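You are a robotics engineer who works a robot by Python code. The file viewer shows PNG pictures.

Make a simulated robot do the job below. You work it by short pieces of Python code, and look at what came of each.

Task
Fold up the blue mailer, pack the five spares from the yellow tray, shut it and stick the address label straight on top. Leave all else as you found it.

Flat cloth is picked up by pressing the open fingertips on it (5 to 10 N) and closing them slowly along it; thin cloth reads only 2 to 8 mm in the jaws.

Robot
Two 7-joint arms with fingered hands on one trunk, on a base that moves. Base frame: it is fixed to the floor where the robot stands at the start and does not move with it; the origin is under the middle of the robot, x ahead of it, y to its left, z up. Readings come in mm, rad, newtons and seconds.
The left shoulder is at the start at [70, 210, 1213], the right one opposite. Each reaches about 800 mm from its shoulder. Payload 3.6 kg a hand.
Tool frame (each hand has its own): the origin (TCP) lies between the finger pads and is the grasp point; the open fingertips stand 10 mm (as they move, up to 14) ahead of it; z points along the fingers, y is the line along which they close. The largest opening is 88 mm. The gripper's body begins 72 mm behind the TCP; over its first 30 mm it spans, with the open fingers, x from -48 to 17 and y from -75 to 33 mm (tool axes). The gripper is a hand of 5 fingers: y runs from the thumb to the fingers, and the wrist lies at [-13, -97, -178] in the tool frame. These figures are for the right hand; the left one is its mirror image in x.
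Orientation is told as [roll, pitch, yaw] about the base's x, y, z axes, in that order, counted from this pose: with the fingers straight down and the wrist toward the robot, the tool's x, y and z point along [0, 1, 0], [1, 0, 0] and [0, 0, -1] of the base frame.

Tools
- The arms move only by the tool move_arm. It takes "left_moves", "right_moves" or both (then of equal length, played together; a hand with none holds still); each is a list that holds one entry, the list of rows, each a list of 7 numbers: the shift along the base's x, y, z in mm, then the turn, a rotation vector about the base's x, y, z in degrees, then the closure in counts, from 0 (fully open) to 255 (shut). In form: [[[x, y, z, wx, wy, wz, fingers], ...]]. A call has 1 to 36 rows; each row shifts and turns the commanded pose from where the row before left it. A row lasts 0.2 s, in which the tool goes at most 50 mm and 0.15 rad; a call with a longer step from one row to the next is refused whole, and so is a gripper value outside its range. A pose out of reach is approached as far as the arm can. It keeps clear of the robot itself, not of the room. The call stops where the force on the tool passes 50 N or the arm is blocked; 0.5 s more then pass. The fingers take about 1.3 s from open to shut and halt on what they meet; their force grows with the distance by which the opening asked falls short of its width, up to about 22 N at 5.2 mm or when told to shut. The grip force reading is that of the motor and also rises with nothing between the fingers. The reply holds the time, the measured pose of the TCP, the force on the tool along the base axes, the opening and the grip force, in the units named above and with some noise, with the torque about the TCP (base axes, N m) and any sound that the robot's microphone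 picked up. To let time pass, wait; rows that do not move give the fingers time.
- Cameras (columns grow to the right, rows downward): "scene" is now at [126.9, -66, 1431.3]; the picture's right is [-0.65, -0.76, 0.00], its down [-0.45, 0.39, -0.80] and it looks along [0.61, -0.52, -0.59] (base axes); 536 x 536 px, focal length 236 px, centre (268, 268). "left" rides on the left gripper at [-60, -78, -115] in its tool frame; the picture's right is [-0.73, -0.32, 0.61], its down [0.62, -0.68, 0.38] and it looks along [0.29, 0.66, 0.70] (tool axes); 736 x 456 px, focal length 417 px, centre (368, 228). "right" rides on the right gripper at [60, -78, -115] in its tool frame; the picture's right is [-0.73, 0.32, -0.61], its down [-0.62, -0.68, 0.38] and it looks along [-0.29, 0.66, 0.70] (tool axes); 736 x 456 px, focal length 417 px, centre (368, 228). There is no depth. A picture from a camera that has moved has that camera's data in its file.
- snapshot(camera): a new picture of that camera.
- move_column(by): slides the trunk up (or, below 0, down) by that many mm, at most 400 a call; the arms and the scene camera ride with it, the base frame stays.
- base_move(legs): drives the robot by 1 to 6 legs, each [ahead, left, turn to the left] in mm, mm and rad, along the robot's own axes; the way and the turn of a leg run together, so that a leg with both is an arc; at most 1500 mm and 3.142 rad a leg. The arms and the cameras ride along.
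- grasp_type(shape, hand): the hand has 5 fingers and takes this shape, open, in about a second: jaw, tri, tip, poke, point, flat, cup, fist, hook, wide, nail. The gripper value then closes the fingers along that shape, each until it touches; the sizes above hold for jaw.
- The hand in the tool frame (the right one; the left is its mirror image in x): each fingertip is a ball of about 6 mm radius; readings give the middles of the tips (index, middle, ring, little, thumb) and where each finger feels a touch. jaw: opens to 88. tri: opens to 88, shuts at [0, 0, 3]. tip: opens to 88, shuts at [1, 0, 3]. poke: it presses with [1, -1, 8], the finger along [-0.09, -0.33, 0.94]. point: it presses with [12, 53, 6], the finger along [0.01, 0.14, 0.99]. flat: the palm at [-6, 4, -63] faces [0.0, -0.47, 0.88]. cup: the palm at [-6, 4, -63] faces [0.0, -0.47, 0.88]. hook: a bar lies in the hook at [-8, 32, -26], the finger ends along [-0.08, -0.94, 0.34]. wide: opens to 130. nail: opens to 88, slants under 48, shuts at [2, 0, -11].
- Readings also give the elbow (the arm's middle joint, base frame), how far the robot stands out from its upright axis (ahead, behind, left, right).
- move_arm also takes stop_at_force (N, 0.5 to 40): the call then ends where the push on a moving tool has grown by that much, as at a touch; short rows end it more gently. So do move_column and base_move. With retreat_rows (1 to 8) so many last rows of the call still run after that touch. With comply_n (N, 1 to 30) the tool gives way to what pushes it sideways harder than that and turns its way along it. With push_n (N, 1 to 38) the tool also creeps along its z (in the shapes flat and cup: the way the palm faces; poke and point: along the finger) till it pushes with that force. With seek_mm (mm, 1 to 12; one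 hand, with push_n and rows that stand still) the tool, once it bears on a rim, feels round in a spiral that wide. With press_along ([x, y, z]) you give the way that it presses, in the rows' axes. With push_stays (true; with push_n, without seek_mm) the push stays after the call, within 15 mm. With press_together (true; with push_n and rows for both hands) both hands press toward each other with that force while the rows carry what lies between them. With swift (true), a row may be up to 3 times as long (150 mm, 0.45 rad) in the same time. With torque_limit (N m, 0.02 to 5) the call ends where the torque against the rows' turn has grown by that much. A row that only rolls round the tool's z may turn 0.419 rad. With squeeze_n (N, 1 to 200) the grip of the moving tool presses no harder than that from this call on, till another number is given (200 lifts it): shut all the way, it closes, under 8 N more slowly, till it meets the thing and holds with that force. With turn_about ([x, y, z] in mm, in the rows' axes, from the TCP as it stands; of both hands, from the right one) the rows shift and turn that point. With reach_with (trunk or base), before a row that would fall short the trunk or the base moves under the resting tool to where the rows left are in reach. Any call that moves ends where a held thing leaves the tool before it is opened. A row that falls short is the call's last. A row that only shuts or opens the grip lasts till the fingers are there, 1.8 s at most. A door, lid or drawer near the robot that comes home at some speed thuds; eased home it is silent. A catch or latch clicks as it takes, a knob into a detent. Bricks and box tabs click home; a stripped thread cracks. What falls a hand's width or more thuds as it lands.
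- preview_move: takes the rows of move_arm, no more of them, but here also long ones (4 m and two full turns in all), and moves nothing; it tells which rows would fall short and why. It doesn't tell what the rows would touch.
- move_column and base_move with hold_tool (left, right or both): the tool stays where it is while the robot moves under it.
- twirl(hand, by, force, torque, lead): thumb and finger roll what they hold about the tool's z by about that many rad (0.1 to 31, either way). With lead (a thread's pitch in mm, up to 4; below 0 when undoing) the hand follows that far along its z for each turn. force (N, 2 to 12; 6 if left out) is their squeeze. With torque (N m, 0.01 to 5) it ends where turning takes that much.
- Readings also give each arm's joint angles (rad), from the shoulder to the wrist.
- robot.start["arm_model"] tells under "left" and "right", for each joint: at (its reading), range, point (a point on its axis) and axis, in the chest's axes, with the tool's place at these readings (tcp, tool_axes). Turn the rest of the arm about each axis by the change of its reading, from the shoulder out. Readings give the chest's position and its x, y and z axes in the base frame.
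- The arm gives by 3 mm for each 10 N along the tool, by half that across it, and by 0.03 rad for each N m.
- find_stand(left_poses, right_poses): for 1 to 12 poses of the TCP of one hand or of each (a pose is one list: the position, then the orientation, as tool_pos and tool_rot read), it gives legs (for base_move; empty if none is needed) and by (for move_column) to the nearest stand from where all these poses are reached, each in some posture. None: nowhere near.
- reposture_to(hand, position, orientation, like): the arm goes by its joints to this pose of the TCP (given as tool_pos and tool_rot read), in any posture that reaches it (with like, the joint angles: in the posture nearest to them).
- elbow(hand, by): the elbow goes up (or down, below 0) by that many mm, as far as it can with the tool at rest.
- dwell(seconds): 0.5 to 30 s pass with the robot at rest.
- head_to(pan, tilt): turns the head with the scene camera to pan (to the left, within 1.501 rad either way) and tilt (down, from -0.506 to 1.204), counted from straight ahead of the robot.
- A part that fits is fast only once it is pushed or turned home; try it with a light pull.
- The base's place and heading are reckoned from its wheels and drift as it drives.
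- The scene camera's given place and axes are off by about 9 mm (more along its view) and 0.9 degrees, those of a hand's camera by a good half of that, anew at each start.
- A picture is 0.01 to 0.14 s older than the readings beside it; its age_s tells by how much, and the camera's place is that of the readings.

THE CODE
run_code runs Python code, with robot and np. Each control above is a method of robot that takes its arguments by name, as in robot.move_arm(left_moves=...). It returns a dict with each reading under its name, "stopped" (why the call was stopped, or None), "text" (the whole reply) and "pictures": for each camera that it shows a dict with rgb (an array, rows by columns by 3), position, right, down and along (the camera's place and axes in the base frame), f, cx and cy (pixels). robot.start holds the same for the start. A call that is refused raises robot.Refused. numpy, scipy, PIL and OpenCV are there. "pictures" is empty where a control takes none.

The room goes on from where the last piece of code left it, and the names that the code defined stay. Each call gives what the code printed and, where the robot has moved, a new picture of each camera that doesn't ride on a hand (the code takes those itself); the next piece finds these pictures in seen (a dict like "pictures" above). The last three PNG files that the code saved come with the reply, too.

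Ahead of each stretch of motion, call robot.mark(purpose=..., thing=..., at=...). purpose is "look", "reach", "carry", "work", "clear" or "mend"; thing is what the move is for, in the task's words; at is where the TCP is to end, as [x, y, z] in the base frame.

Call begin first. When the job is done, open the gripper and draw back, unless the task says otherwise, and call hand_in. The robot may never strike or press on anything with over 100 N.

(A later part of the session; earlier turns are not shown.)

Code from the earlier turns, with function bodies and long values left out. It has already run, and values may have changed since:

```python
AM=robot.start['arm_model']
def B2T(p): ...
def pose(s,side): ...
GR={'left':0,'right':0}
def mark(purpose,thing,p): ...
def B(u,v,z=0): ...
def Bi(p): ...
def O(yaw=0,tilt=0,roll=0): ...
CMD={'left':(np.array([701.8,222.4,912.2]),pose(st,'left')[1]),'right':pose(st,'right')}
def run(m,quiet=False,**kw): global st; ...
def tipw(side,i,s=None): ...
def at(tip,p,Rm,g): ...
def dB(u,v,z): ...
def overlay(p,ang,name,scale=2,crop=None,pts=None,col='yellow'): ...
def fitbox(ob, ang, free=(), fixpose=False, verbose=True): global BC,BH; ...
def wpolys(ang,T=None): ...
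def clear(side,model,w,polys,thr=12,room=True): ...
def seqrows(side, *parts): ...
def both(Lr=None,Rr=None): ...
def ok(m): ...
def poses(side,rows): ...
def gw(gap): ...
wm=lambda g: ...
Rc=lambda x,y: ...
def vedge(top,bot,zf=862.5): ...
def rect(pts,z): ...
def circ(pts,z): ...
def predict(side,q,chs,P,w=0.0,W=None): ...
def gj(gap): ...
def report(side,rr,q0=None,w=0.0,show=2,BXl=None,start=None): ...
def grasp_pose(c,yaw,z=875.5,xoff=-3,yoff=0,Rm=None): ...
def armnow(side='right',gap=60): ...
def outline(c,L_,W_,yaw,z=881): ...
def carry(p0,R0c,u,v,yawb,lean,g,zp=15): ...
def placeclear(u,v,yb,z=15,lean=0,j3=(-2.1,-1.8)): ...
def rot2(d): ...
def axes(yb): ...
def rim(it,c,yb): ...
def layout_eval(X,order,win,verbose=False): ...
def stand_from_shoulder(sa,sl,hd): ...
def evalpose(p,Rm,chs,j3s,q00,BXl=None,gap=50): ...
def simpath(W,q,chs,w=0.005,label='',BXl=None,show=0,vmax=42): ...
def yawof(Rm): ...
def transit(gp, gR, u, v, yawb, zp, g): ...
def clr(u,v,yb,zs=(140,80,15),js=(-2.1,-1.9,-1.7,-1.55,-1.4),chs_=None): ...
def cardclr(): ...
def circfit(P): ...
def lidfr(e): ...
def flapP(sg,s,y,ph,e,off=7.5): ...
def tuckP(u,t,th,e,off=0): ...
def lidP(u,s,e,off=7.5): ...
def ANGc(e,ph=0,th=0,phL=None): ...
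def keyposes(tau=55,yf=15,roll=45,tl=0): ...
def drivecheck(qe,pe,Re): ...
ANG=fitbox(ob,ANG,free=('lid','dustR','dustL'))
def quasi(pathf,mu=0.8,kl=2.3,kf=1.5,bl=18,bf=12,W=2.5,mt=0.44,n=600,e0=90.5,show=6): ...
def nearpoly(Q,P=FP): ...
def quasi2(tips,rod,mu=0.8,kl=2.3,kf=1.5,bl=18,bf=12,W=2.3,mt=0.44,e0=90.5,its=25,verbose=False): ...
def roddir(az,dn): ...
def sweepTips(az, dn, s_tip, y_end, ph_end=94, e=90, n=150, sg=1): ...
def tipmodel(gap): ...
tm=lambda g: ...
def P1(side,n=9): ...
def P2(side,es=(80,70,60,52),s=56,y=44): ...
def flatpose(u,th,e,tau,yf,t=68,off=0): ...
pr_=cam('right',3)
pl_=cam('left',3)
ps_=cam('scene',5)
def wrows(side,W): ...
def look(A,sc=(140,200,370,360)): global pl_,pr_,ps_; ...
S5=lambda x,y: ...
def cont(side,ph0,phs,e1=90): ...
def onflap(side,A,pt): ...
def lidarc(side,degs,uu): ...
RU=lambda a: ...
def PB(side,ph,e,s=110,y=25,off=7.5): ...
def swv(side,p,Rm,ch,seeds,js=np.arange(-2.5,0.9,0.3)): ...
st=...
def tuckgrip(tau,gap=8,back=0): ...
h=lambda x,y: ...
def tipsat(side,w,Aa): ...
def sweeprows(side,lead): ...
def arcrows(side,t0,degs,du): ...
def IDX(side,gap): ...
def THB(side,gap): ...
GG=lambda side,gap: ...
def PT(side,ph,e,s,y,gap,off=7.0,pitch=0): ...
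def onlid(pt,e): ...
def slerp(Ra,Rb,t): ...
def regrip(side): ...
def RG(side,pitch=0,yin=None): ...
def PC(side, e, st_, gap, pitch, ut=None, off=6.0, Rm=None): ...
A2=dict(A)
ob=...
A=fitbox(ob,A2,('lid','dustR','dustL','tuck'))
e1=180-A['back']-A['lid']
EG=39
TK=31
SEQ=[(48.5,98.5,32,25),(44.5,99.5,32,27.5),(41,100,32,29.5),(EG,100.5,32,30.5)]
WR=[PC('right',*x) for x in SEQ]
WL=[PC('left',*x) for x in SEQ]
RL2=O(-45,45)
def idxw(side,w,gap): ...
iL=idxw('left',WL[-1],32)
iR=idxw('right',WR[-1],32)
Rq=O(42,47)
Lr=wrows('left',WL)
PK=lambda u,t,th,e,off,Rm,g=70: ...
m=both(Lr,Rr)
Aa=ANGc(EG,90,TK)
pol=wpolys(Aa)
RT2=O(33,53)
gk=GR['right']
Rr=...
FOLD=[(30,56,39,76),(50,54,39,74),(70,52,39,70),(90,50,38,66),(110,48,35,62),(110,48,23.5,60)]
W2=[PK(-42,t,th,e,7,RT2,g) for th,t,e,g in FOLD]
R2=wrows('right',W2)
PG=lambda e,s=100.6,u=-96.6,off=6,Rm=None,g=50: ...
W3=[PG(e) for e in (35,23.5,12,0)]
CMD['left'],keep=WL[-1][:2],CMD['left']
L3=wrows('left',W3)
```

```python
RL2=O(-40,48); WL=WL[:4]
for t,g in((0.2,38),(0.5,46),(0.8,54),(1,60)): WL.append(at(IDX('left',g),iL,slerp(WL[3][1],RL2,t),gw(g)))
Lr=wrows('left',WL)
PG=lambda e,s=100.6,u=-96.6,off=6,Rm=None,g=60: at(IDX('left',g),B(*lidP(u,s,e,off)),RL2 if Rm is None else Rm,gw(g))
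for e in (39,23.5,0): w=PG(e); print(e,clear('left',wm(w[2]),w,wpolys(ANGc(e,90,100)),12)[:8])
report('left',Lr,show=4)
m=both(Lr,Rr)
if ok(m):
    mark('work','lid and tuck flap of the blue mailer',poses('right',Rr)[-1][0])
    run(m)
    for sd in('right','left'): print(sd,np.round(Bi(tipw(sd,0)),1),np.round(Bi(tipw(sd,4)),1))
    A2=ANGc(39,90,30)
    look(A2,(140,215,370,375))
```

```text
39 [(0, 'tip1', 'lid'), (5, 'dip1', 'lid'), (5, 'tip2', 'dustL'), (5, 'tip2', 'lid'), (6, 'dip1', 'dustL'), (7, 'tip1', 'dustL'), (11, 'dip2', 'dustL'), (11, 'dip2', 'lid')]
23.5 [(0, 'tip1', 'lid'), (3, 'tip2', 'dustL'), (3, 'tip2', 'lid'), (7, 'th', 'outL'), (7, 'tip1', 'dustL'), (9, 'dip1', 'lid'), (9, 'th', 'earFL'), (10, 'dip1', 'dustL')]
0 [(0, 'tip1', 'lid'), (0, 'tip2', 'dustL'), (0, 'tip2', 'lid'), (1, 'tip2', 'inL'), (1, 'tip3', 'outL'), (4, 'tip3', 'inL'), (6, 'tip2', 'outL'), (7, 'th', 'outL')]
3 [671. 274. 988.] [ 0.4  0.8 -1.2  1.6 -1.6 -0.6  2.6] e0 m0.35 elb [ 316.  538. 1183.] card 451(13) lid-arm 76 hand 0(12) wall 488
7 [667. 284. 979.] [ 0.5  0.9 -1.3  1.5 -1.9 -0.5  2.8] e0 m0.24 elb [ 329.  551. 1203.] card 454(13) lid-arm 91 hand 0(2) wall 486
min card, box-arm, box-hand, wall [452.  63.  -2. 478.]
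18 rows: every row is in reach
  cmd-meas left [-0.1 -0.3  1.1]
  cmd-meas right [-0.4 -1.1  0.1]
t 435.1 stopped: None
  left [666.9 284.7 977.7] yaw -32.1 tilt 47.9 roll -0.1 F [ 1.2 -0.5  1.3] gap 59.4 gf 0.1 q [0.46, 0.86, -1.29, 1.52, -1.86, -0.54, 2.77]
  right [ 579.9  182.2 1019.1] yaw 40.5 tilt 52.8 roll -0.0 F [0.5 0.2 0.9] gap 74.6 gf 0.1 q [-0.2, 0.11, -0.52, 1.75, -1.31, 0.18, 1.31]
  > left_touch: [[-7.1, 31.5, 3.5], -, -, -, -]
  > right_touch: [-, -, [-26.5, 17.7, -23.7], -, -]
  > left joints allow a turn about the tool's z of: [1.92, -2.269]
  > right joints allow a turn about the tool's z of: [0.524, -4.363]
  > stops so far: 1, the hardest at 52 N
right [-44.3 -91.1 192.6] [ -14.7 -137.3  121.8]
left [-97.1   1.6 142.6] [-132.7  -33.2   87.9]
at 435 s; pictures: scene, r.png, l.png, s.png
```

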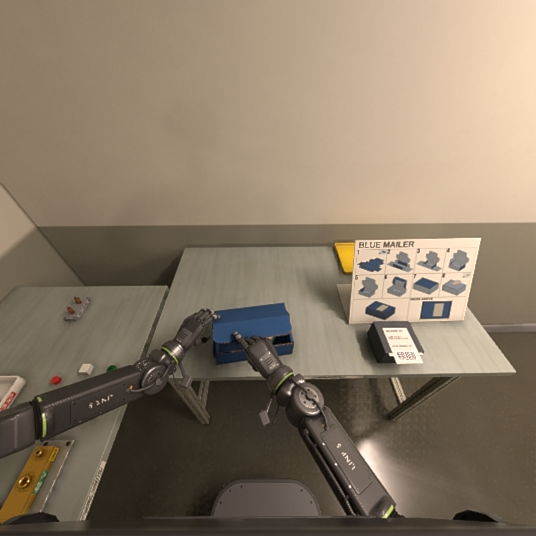

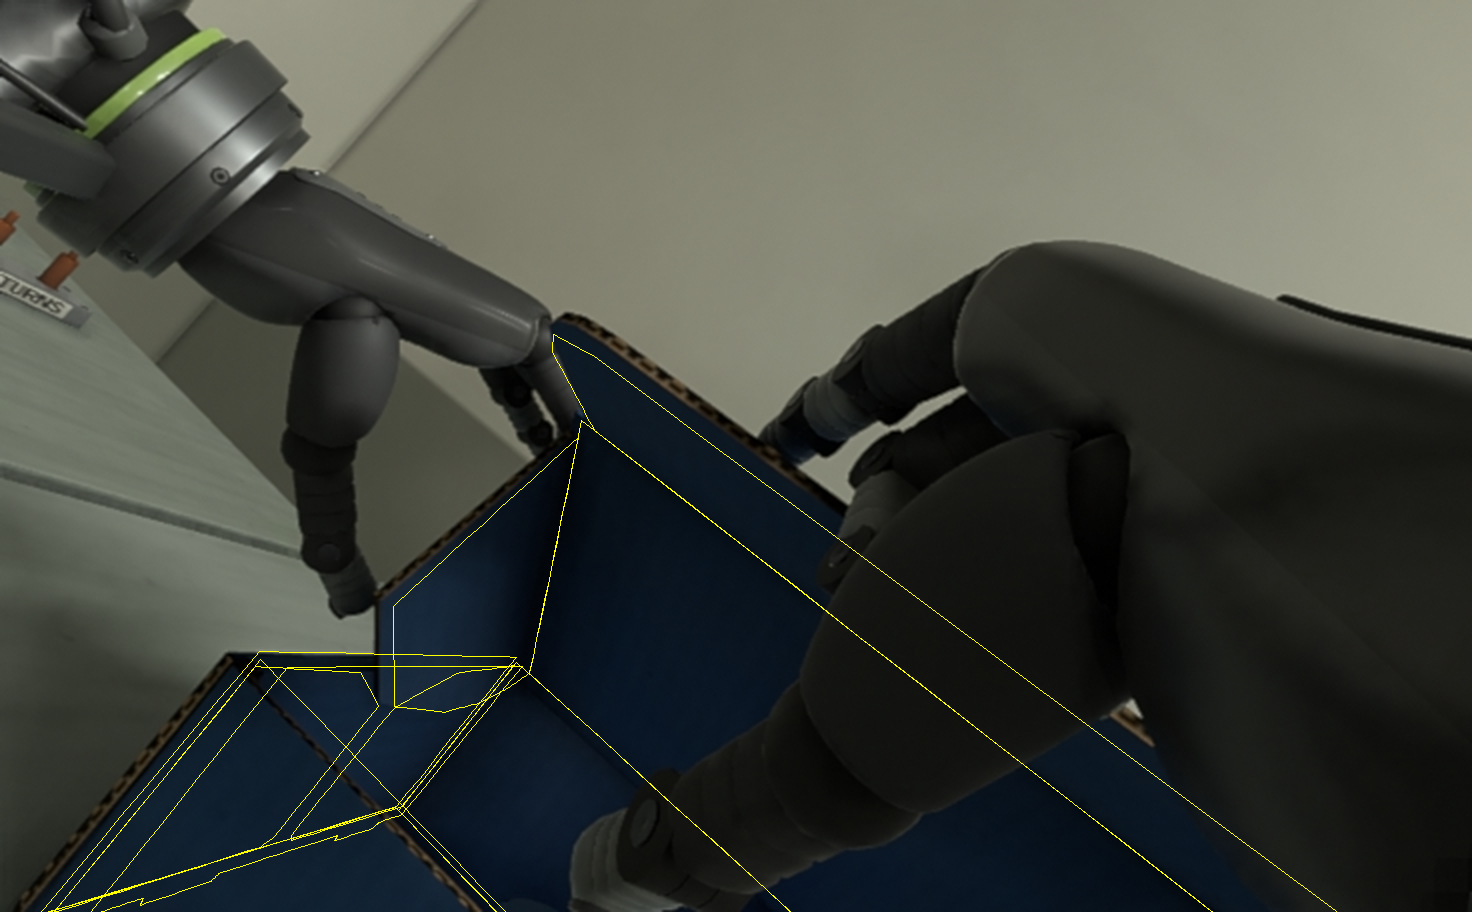

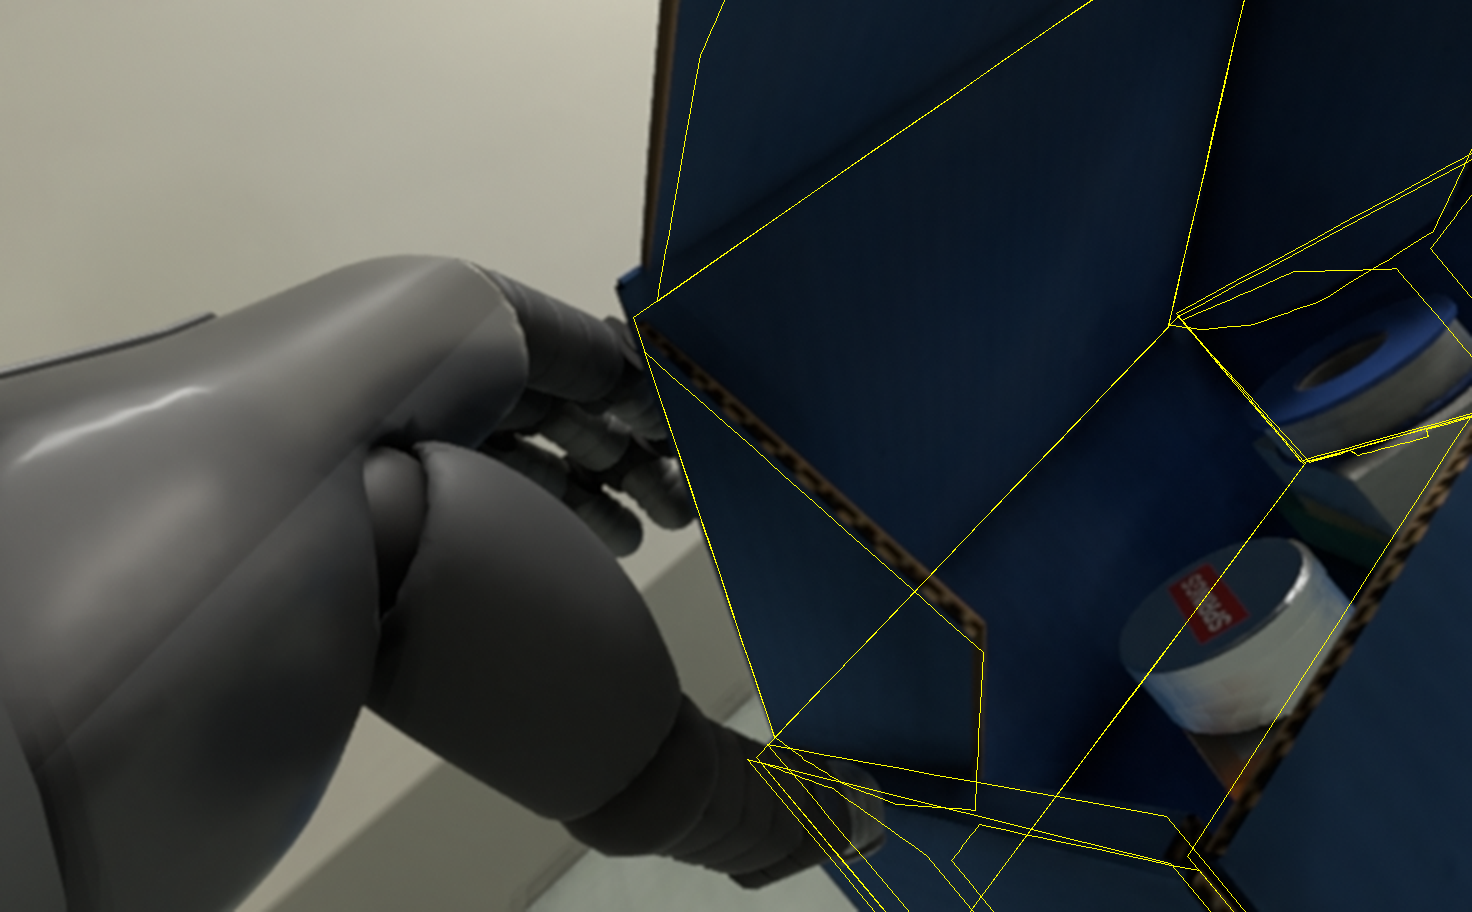

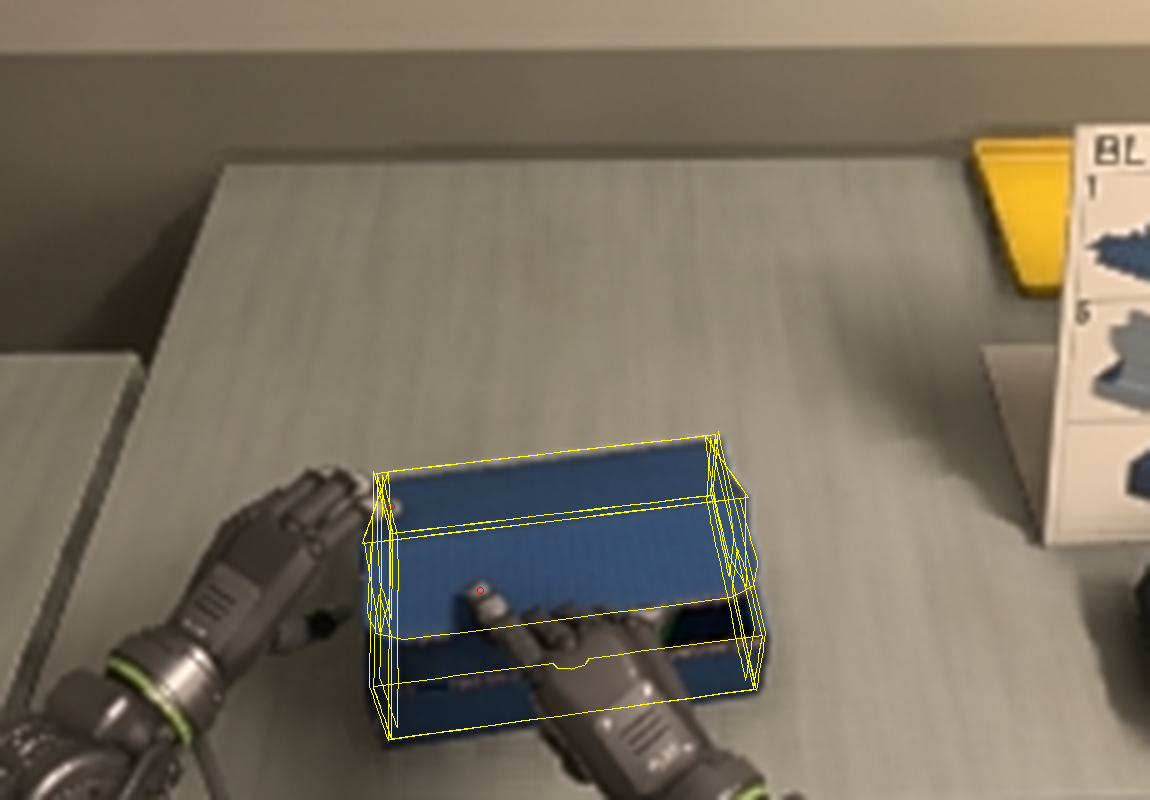

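```python
from PIL import Image
def crop(p,box,name,sc=4,gam=0.55):
    im=(np.clip((p['rgb']/255.0),0,1)**gam*255).astype('uint8'); Image.fromarray(im).crop(box).resize(((box[2]-box[0])*sc,(box[3]-box[1])*sc),Image.BICUBIC).save(name)
crop(pr_,(0,130,430,456),'r.png',3); crop(pl_,(280,100,736,456),'l.png',3); crop(ps_,(190,280,320,380),'s.png',10,0.7)
print(np.round(onlid(Bi(CMD['right'][0]+CMD['right'][1]@np.array([-26.5,17.7,-23.7])),39),1), np.round(Bi(pose(st,'right')[0]+pose(st,'right')[1]@np.array([-26.5,17.7,-23.7])),1), tuckP(0,68,30,39))
```

```text
[ -0.3 213.6 -29.3] [  -1.4 -107.9  187.5] [   0.  -106.2  179.8]
at 435 s; pictures: r.png, l.png, s.png
```

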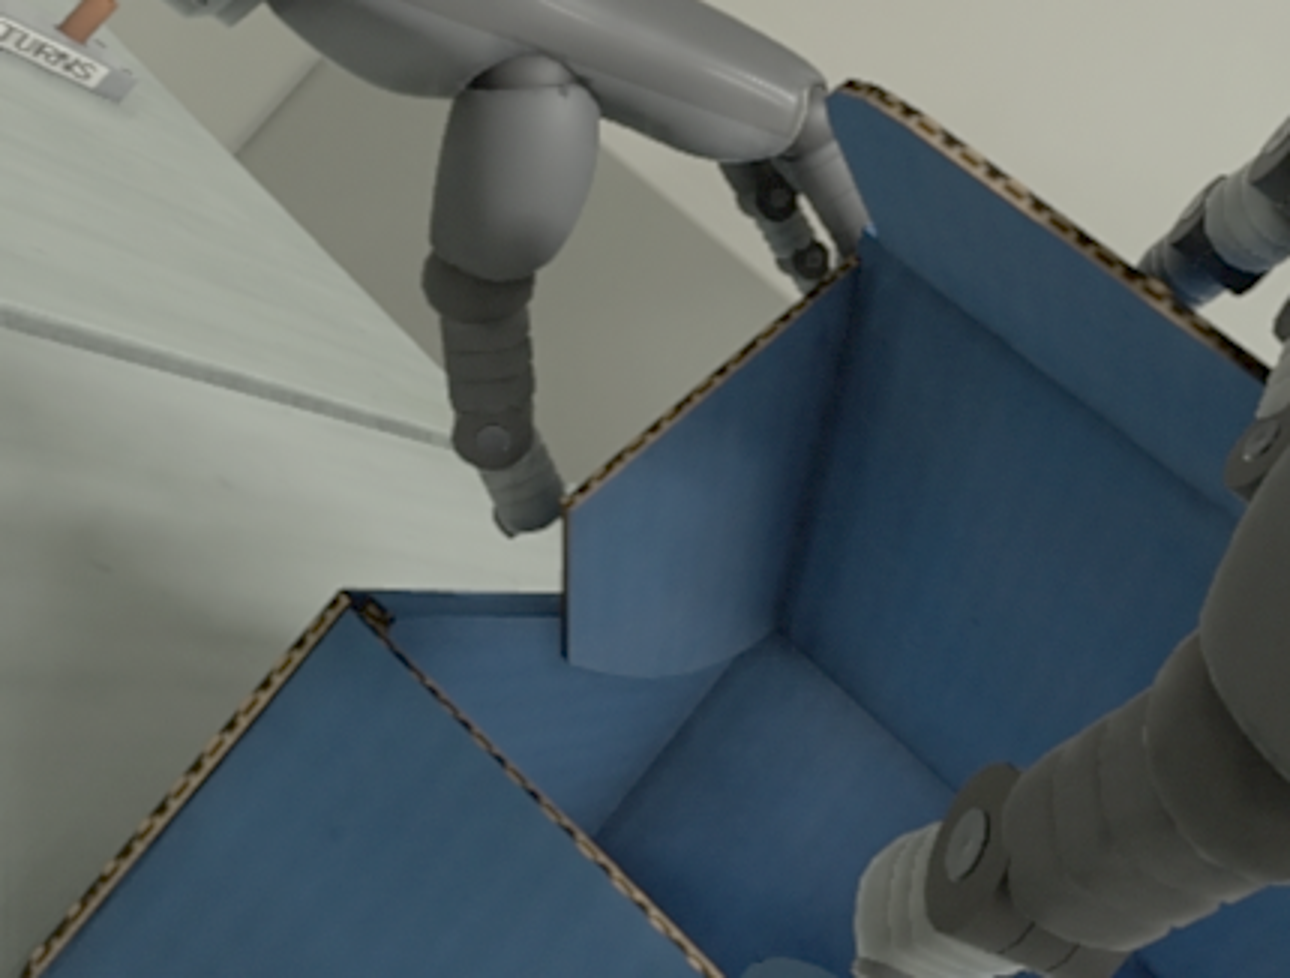

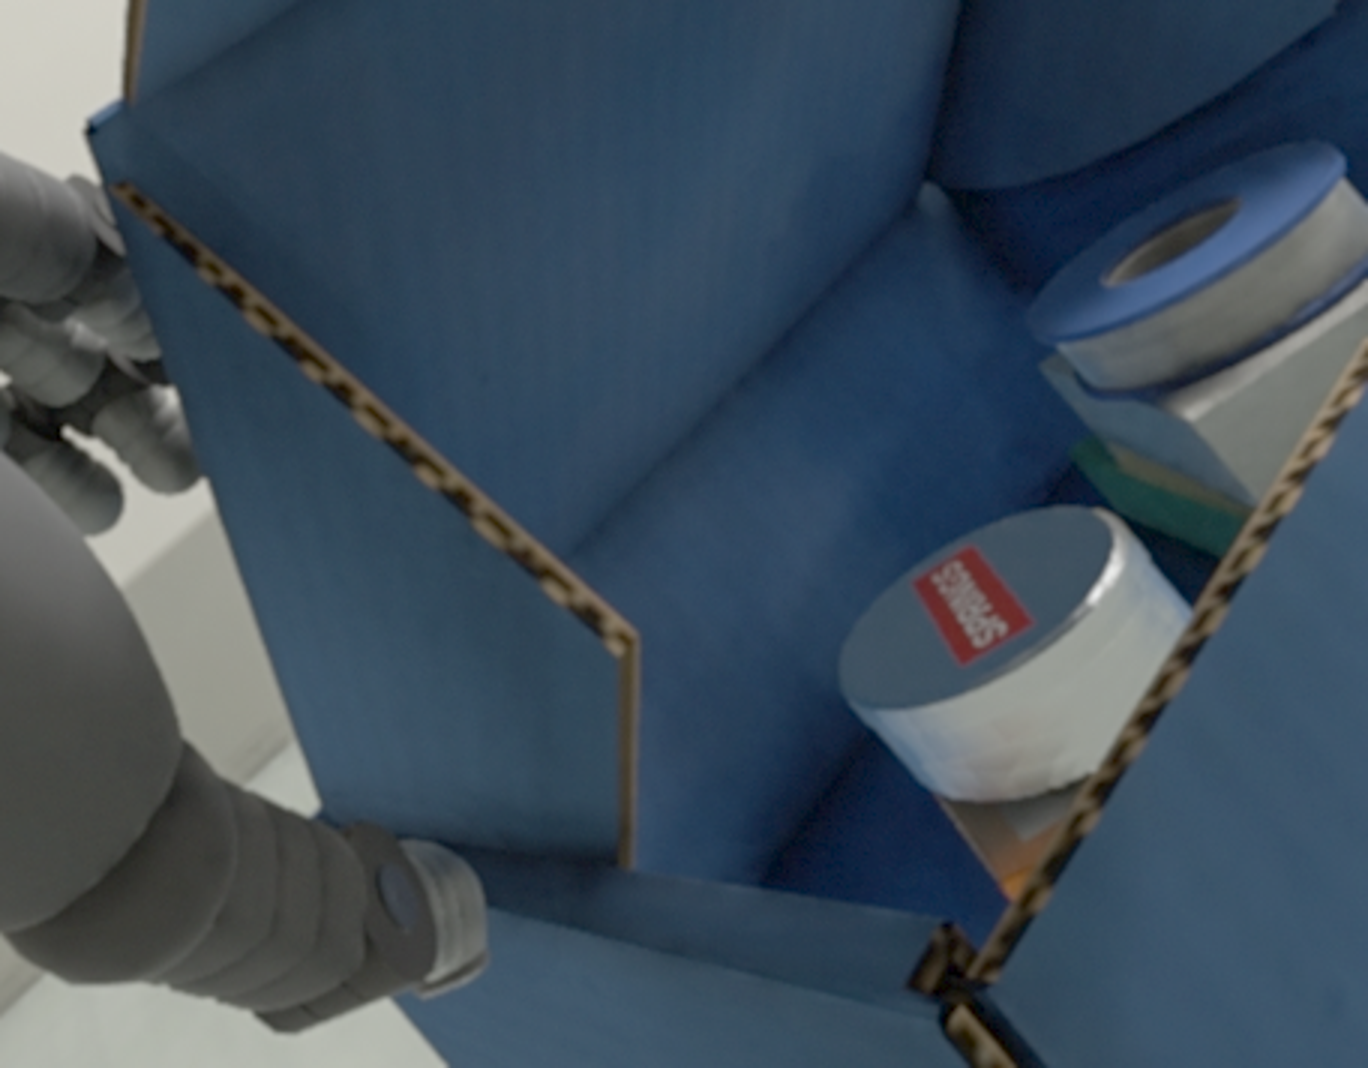

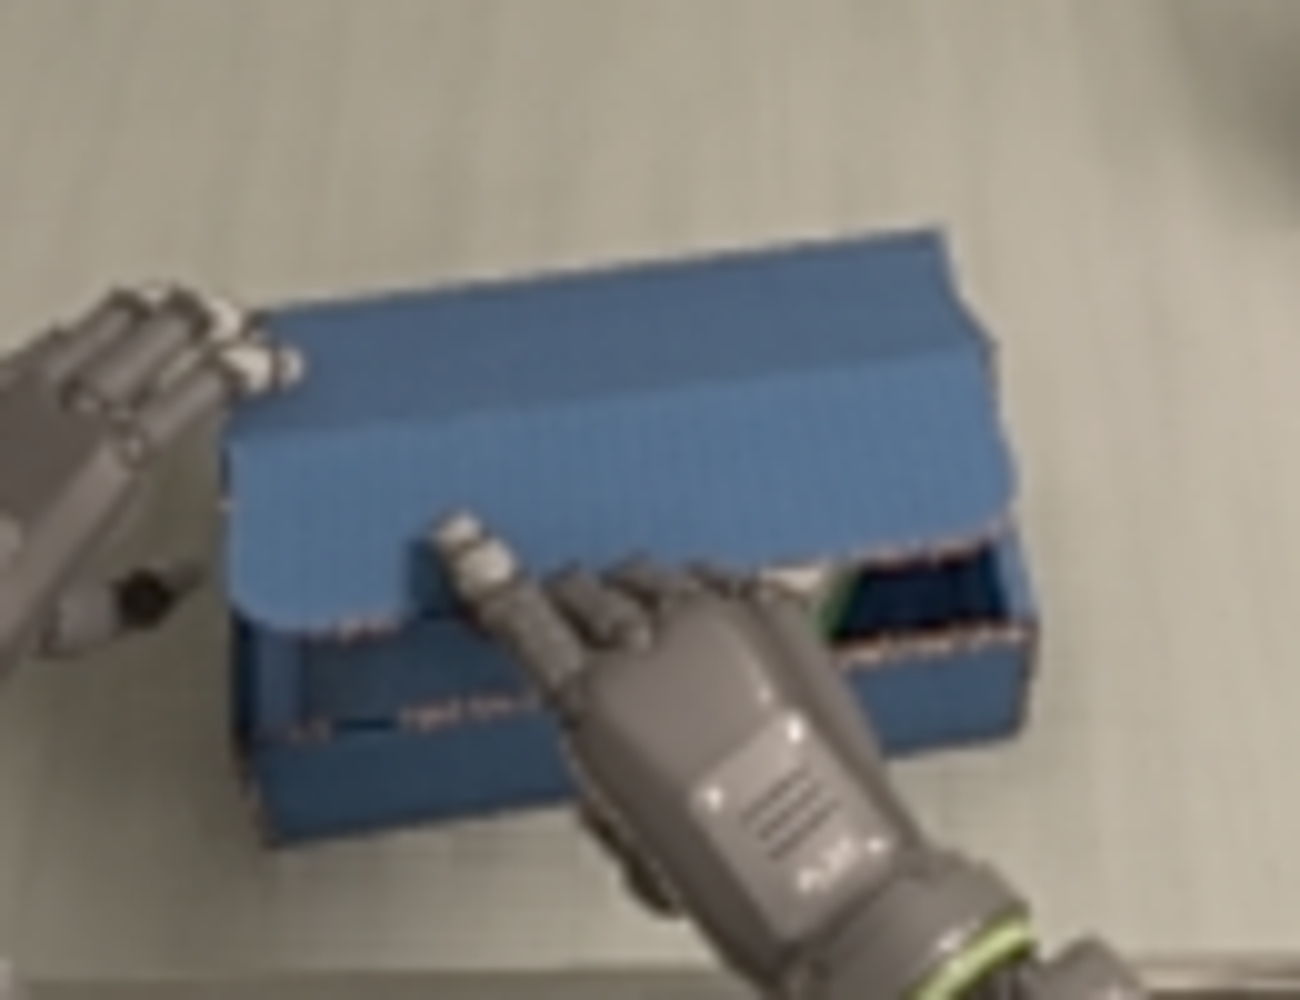

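```python
cr=lambda x,y:(x/3,130+y/3); cl=lambda x,y:(280+x/3,100+y/3); cs=lambda x,y:(190+x/10,280+y/10)
ob=[(pr_,('dustL',5),cr(567,505)),(pr_,('dustL',4),cr(568,660)),(pr_,('dustL',6),cr(856,262)),(pr_,('lid',3),cr(868,232)),(pr_,('front',8),cr(347,597)),(pr_,('tuck',6),cr(848,84)),
    (pl_,('lid',3),cl(92,128)),(pl_,('dustL',5),cl(628,640)),(pl_,('dustL',6),cl(118,186)),(pl_,('front',8),cl(975,978)),(pl_,('lid',1),cl(930,183)),
    (ps_,('front',0),cs(275,845)),(ps_,('front',1),cs(1020,735)),(ps_,('lid',2),cs(990,343)),(ps_,('lid',3),cs(228,437)),(ps_,('tuck',4),cs(945,548))]
A2=ANGc(39,90,30)
A=fitbox(ob,A2,('lid','dustL','tuck','front')); A['dustR']=A['dustL']
e1=180-A['back']-A['lid']; print('e',e1,'guard',np.round(onlid(Bi(tipw('left',0)),e1),1),'R idx',np.round(Bi(tipw('right',0)),1),'tuck edge',tuckP(0,68,A['tuck'],e1),'ring touch',np.round(Bi(pose(st,'right')[0]+pose(st,'right')[1]@np.array([-26.5,17.7,-23.7])),1))
overlay(pr_,A,'r.png',2); overlay(pl_,A,'l.png',2); overlay(ps_,A,'s.png',8,(180,270,330,390))
```

```text
BC [692.2 168.5 860. ] BH 8.0 {'front': 92.2, 'back': 90.2, 'earBR': 90, 'earFR': 90, 'outR': 90, 'inR': 180, 'lid': 49.0, 'earBL': 90, 'earFL': 90, 'outL': 90, 'inL': 180, 'dustR': 90, 'dustL': 88.4, 'tuck': 31.1} res [ 5.6 -3.9  3.5 -1.4  6.3 -4.5  4.4 -3.1 12.1  2.2 -0.5 -0.2  1.9  1.2  1.8  1.8 -0.3  0.3  0.2  1.7 -0.6 -0.2  2.1  0.7 -1.5  1.8  2.1  0.2 -0.8  0.8  4.3
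 -0.7]
e 40.8 guard [-97.4  94.8   6.1] R idx [-45.2 -84.8 192.6] tuck edge [   0.  -103.1  184.2] ring touch [  -2.4 -101.9  187.5]
at 435 s; pictures: r.png, l.png, s.png
```

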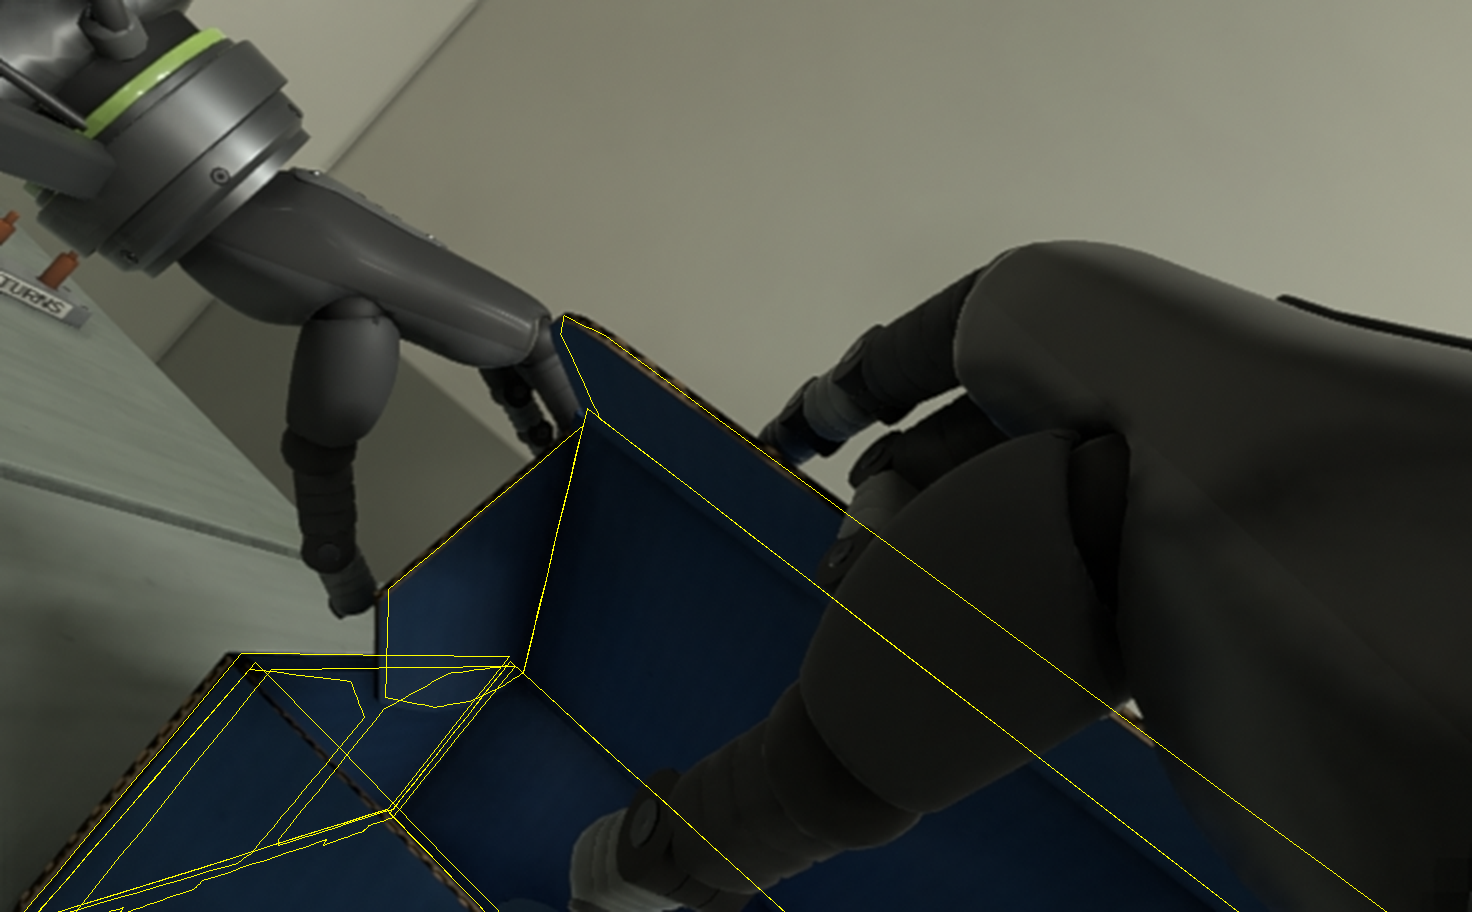

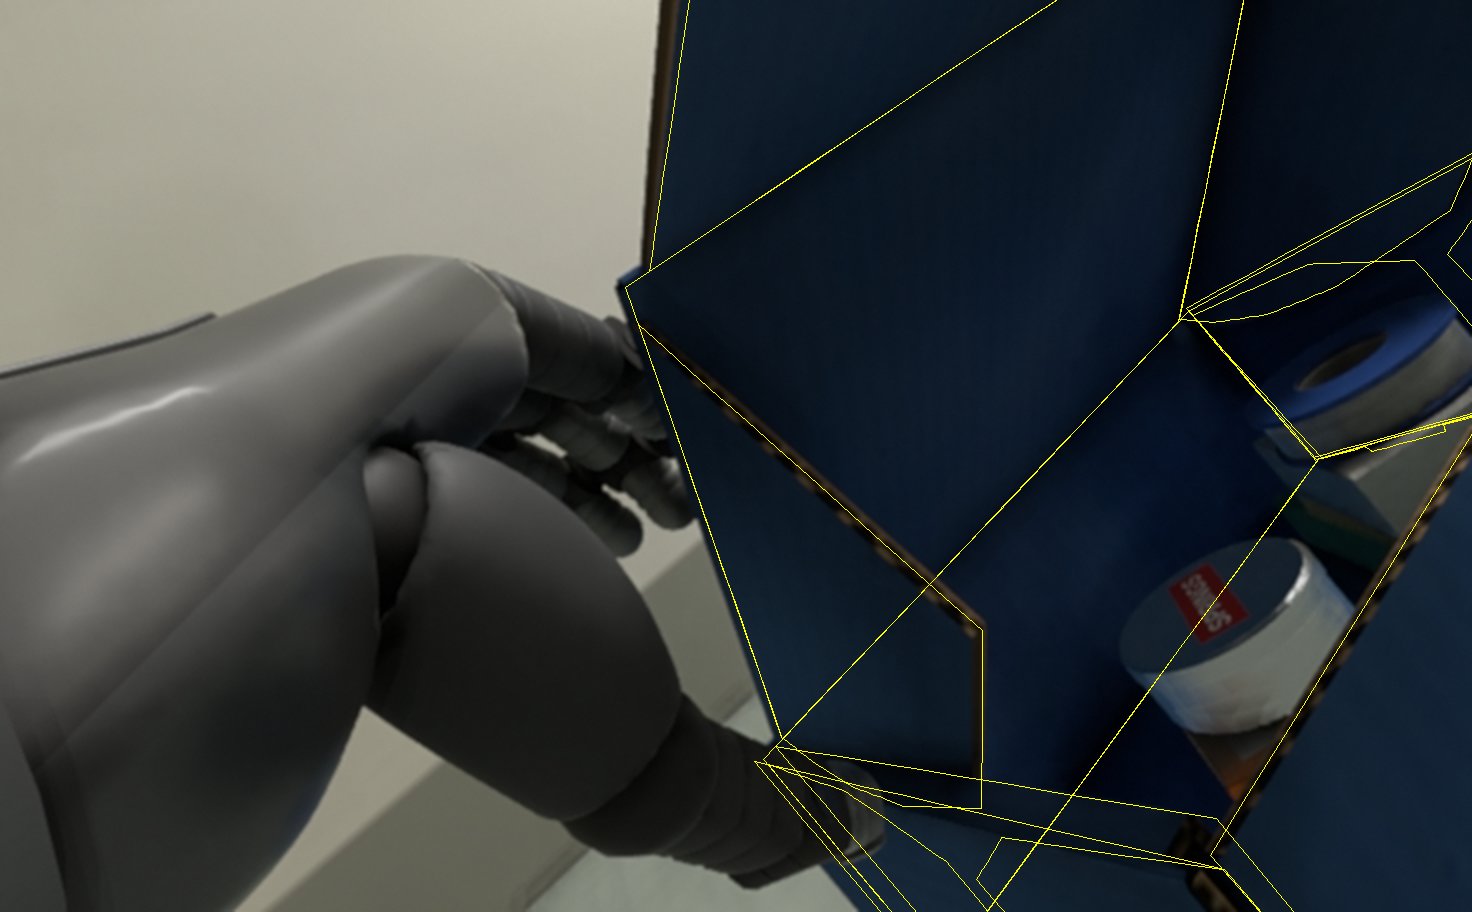

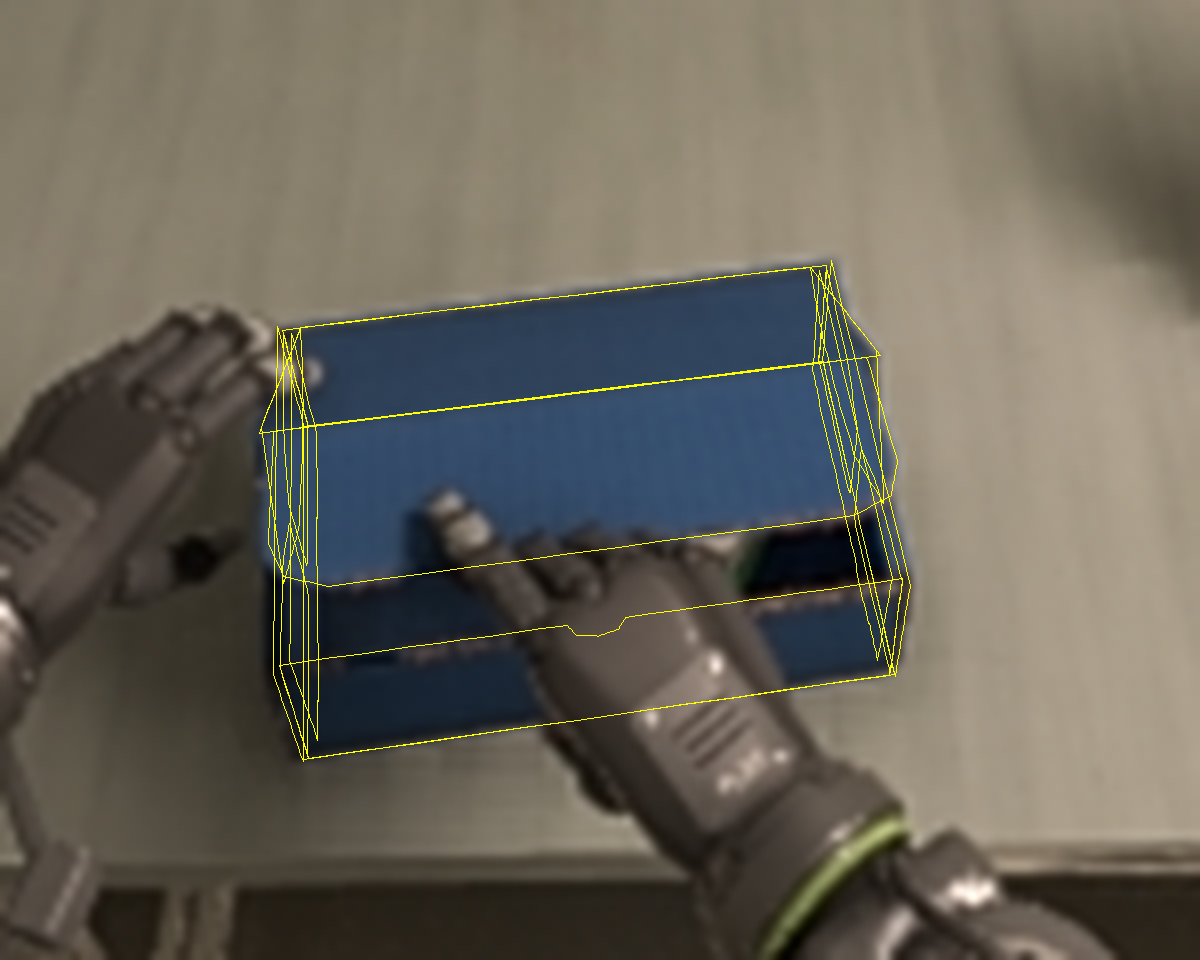

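```python
ANG.update(A); ANG['front']=91
RT2=CMD['right'][1]; RL2=CMD['left'][1]
gl=onlid(Bi(CMD['left'][0]+RL2@IDX('left',60)),e1); print(gl)
PG=lambda e,s=gl[1],u=gl[0],off=gl[2],Rm=None,g=60: at(IDX('left',g),B(*lidP(u,s,e,off)),RL2 if Rm is None else Rm,gw(g))
FOLD=[(31,57,e1,76,9),(38,56.5,e1,76,7),(48,55.5,e1,76,6.5),(59,54.3,e1,76,6),(70,53,e1,72,6),(81,52,40,68,6),(92,51,39,64,6),(102,50,38,60,6),(110,49,37,60,6),(114,48.5,36,60,6)]
W2=[PK(-44,t,th,e,off,RT2,g) for th,t,e,g,off in FOLD]; W3=[PG(e) for th,t,e,g,off in FOLD]
for w,(th,t,e,g,off) in zip(W2,FOLD): print(th,np.round(Bi(idxw('right',w,g))),clear('right',tm(w[2]),w,wpolys(ANGc(e,90,th)),9)[:6])
Rr=wrows('right',W2); Lr=wrows('left',W3)
Lr+=[[0,0,0,0,0,0,Lr[-1][6]]]*2; Rr+=[[0,0,0,0,0,0,Rr[-1][6]]]*2
m=both(Lr,Rr)
if ok(m):
    mark('work','tuck flap of the blue mailer',W2[-1][0])
    run(m)
    for sd in('right','left'): print(sd,np.round(Bi(tipw(sd,0)),1),np.round(Bi(tipw(sd,4)),1),np.round(B2T(st[sd+'_mean force']),1))
    A2=ANGc(36,89,111)
    look(A2,(140,215,370,375))
```

```text
[-96.9  95.8   7.1]
31 [-44. -91. 191.] [(4, 'tip1', 'tuck'), (8, 'c3b', 'tuck')]
38 [-44. -92. 182.] [(2, 'tip1', 'tuck'), (9, 'c3b', 'tuck')]
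48 [-44. -92. 172.] [(1, 'tip1', 'tuck')]
59 [-44. -89. 161.] [(1, 'tip1', 'tuck')]
70 [-44. -85. 152.] [(1, 'tip1', 'tuck')]
81 [-44. -81. 142.] [(0, 'tip1', 'tuck')]
92 [-44. -75. 132.] [(0, 'tip1', 'tuck')]
102 [-44. -68. 125.] [(0, 'tip1', 'tuck')]
110 [-44. -62. 120.] [(0, 'tip1', 'tuck')]
114 [-44. -60. 117.] [(0, 'tip1', 'tuck')]
12 rows: every row is in reach
  cmd-meas left [-0.9  0.3 -1.8]
  cmd-meas right [ 1.1 -0.3  0.4]
t 439.0 stopped: None
  left [662.4 283.3 974.6] yaw -32.3 tilt 47.8 roll -0.1 F [-0.2  0.5  0.3] gap 60.6 gf 0.1 q [0.45, 0.85, -1.29, 1.52, -1.86, -0.55, 2.76]
  right [608.2 189.2 950.2] yaw 40.5 tilt 52.8 roll 0.1 F [-0.2  0.4  2.1] gap 60.2 gf 0.1 q [-0.11, -0.06, -0.37, 1.36, -0.96, 0.43, 0.81]
  > left_mean force: [0.0, 0.2, -0.06]
  > right_mean force: [-1.32, 0.64, 1.44]
  > right_touch: [[-1.0, 34.5, 6.6], -, [-25.2, -2.2, -27.3], -, -]
  > left joints allow a turn about the tool's z of: [1.92, -2.269]
  > right joints allow a turn about the tool's z of: [0.175, -4.538]
  > stops so far: 1, the hardest at 52 N
right [-45.3 -60.1 117.8] [-22.2 -96.9  60.1] [-1.5  0.1  1.4]
left [-96.5   4.3 138.7] [-132.5  -31.    84.9] [-0.1  0.2 -0.1]
at 439 s; pictures: scene, r.png, l.png, s.png
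```

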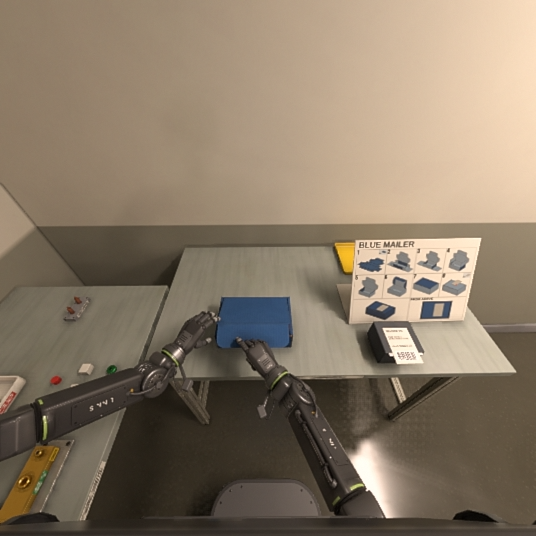

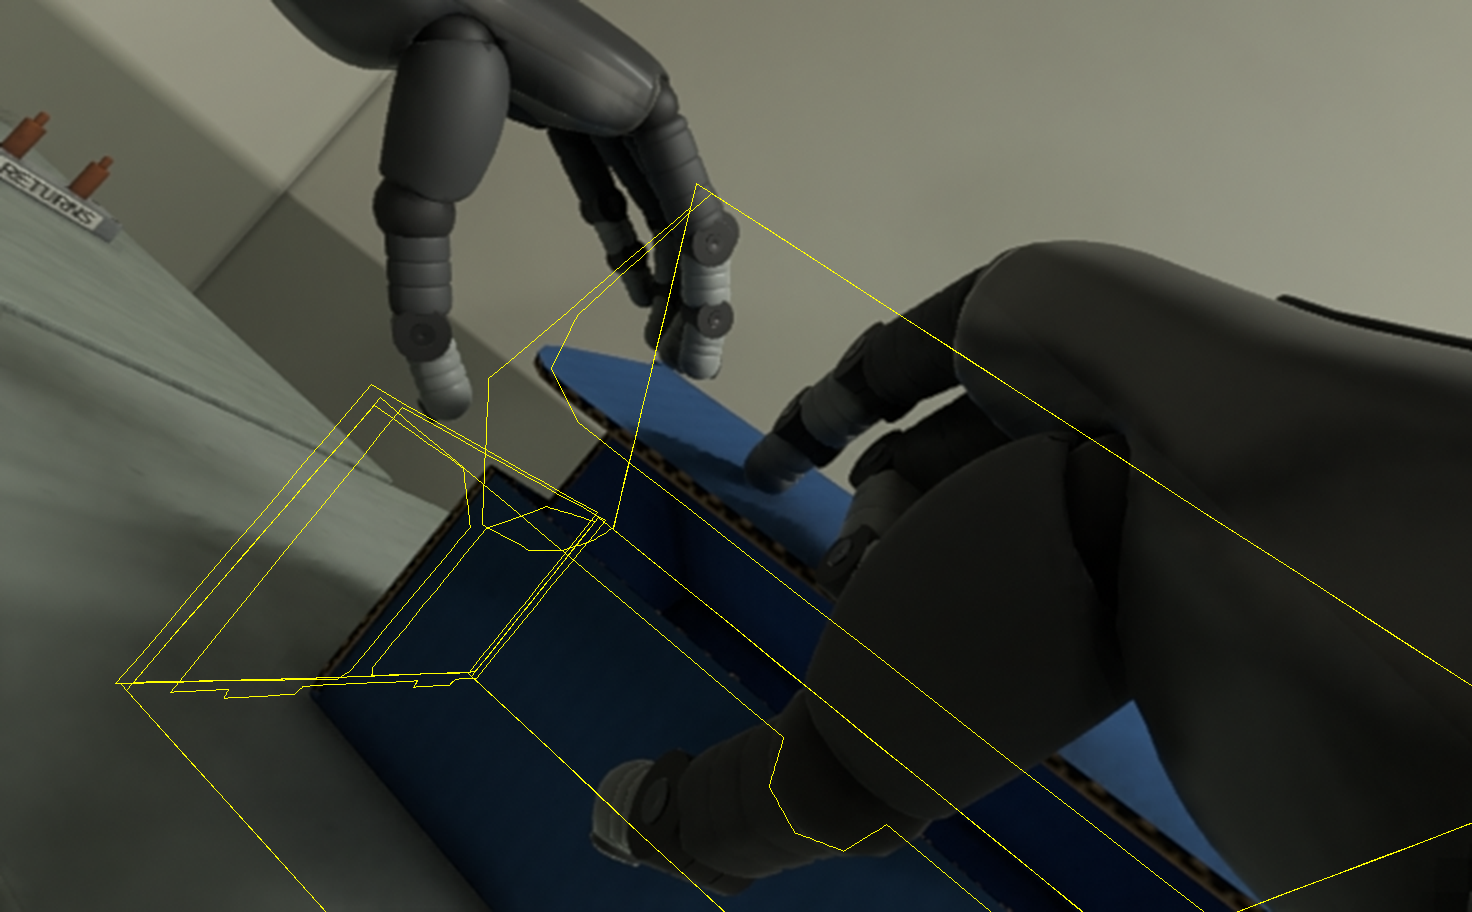

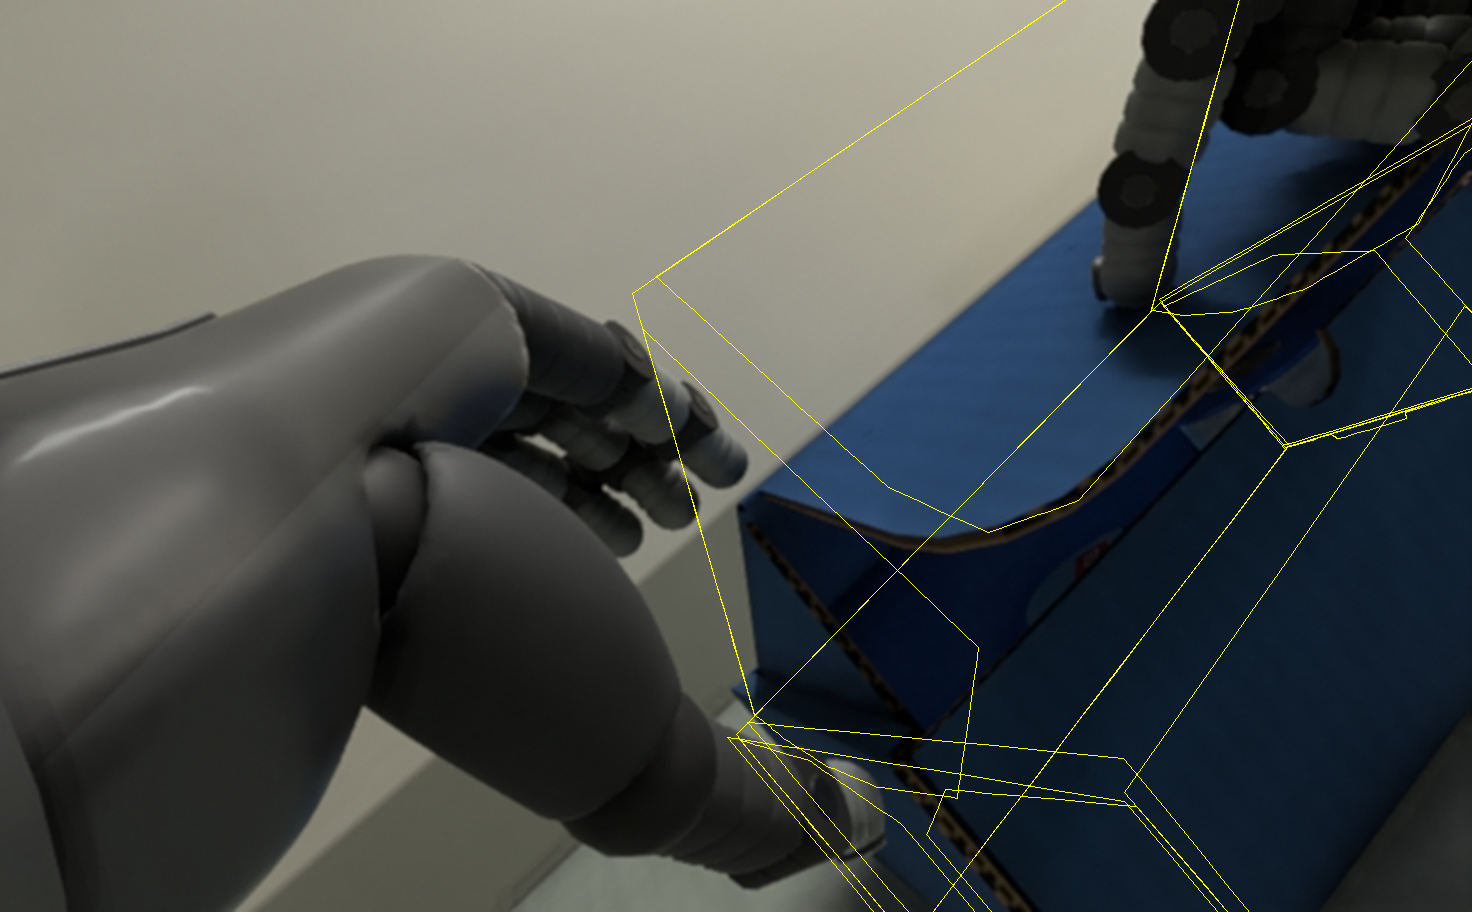

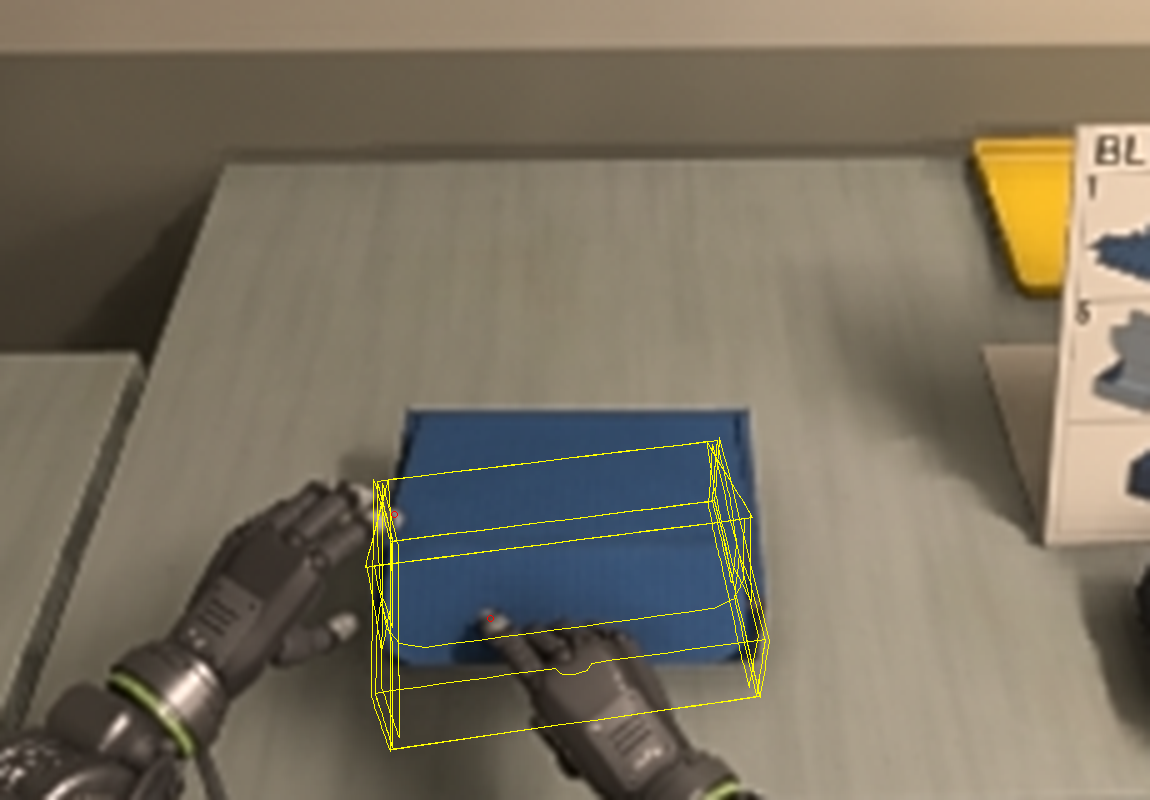

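```python
crop(pr_,(100,100,736,456),'r.png',2); crop(pl_,(330,30,736,456),'l.png',3); crop(ps_,(190,280,320,380),'s.png',10,0.7)
```

```text
at 439 s; pictures: r.png, l.png, s.png
```

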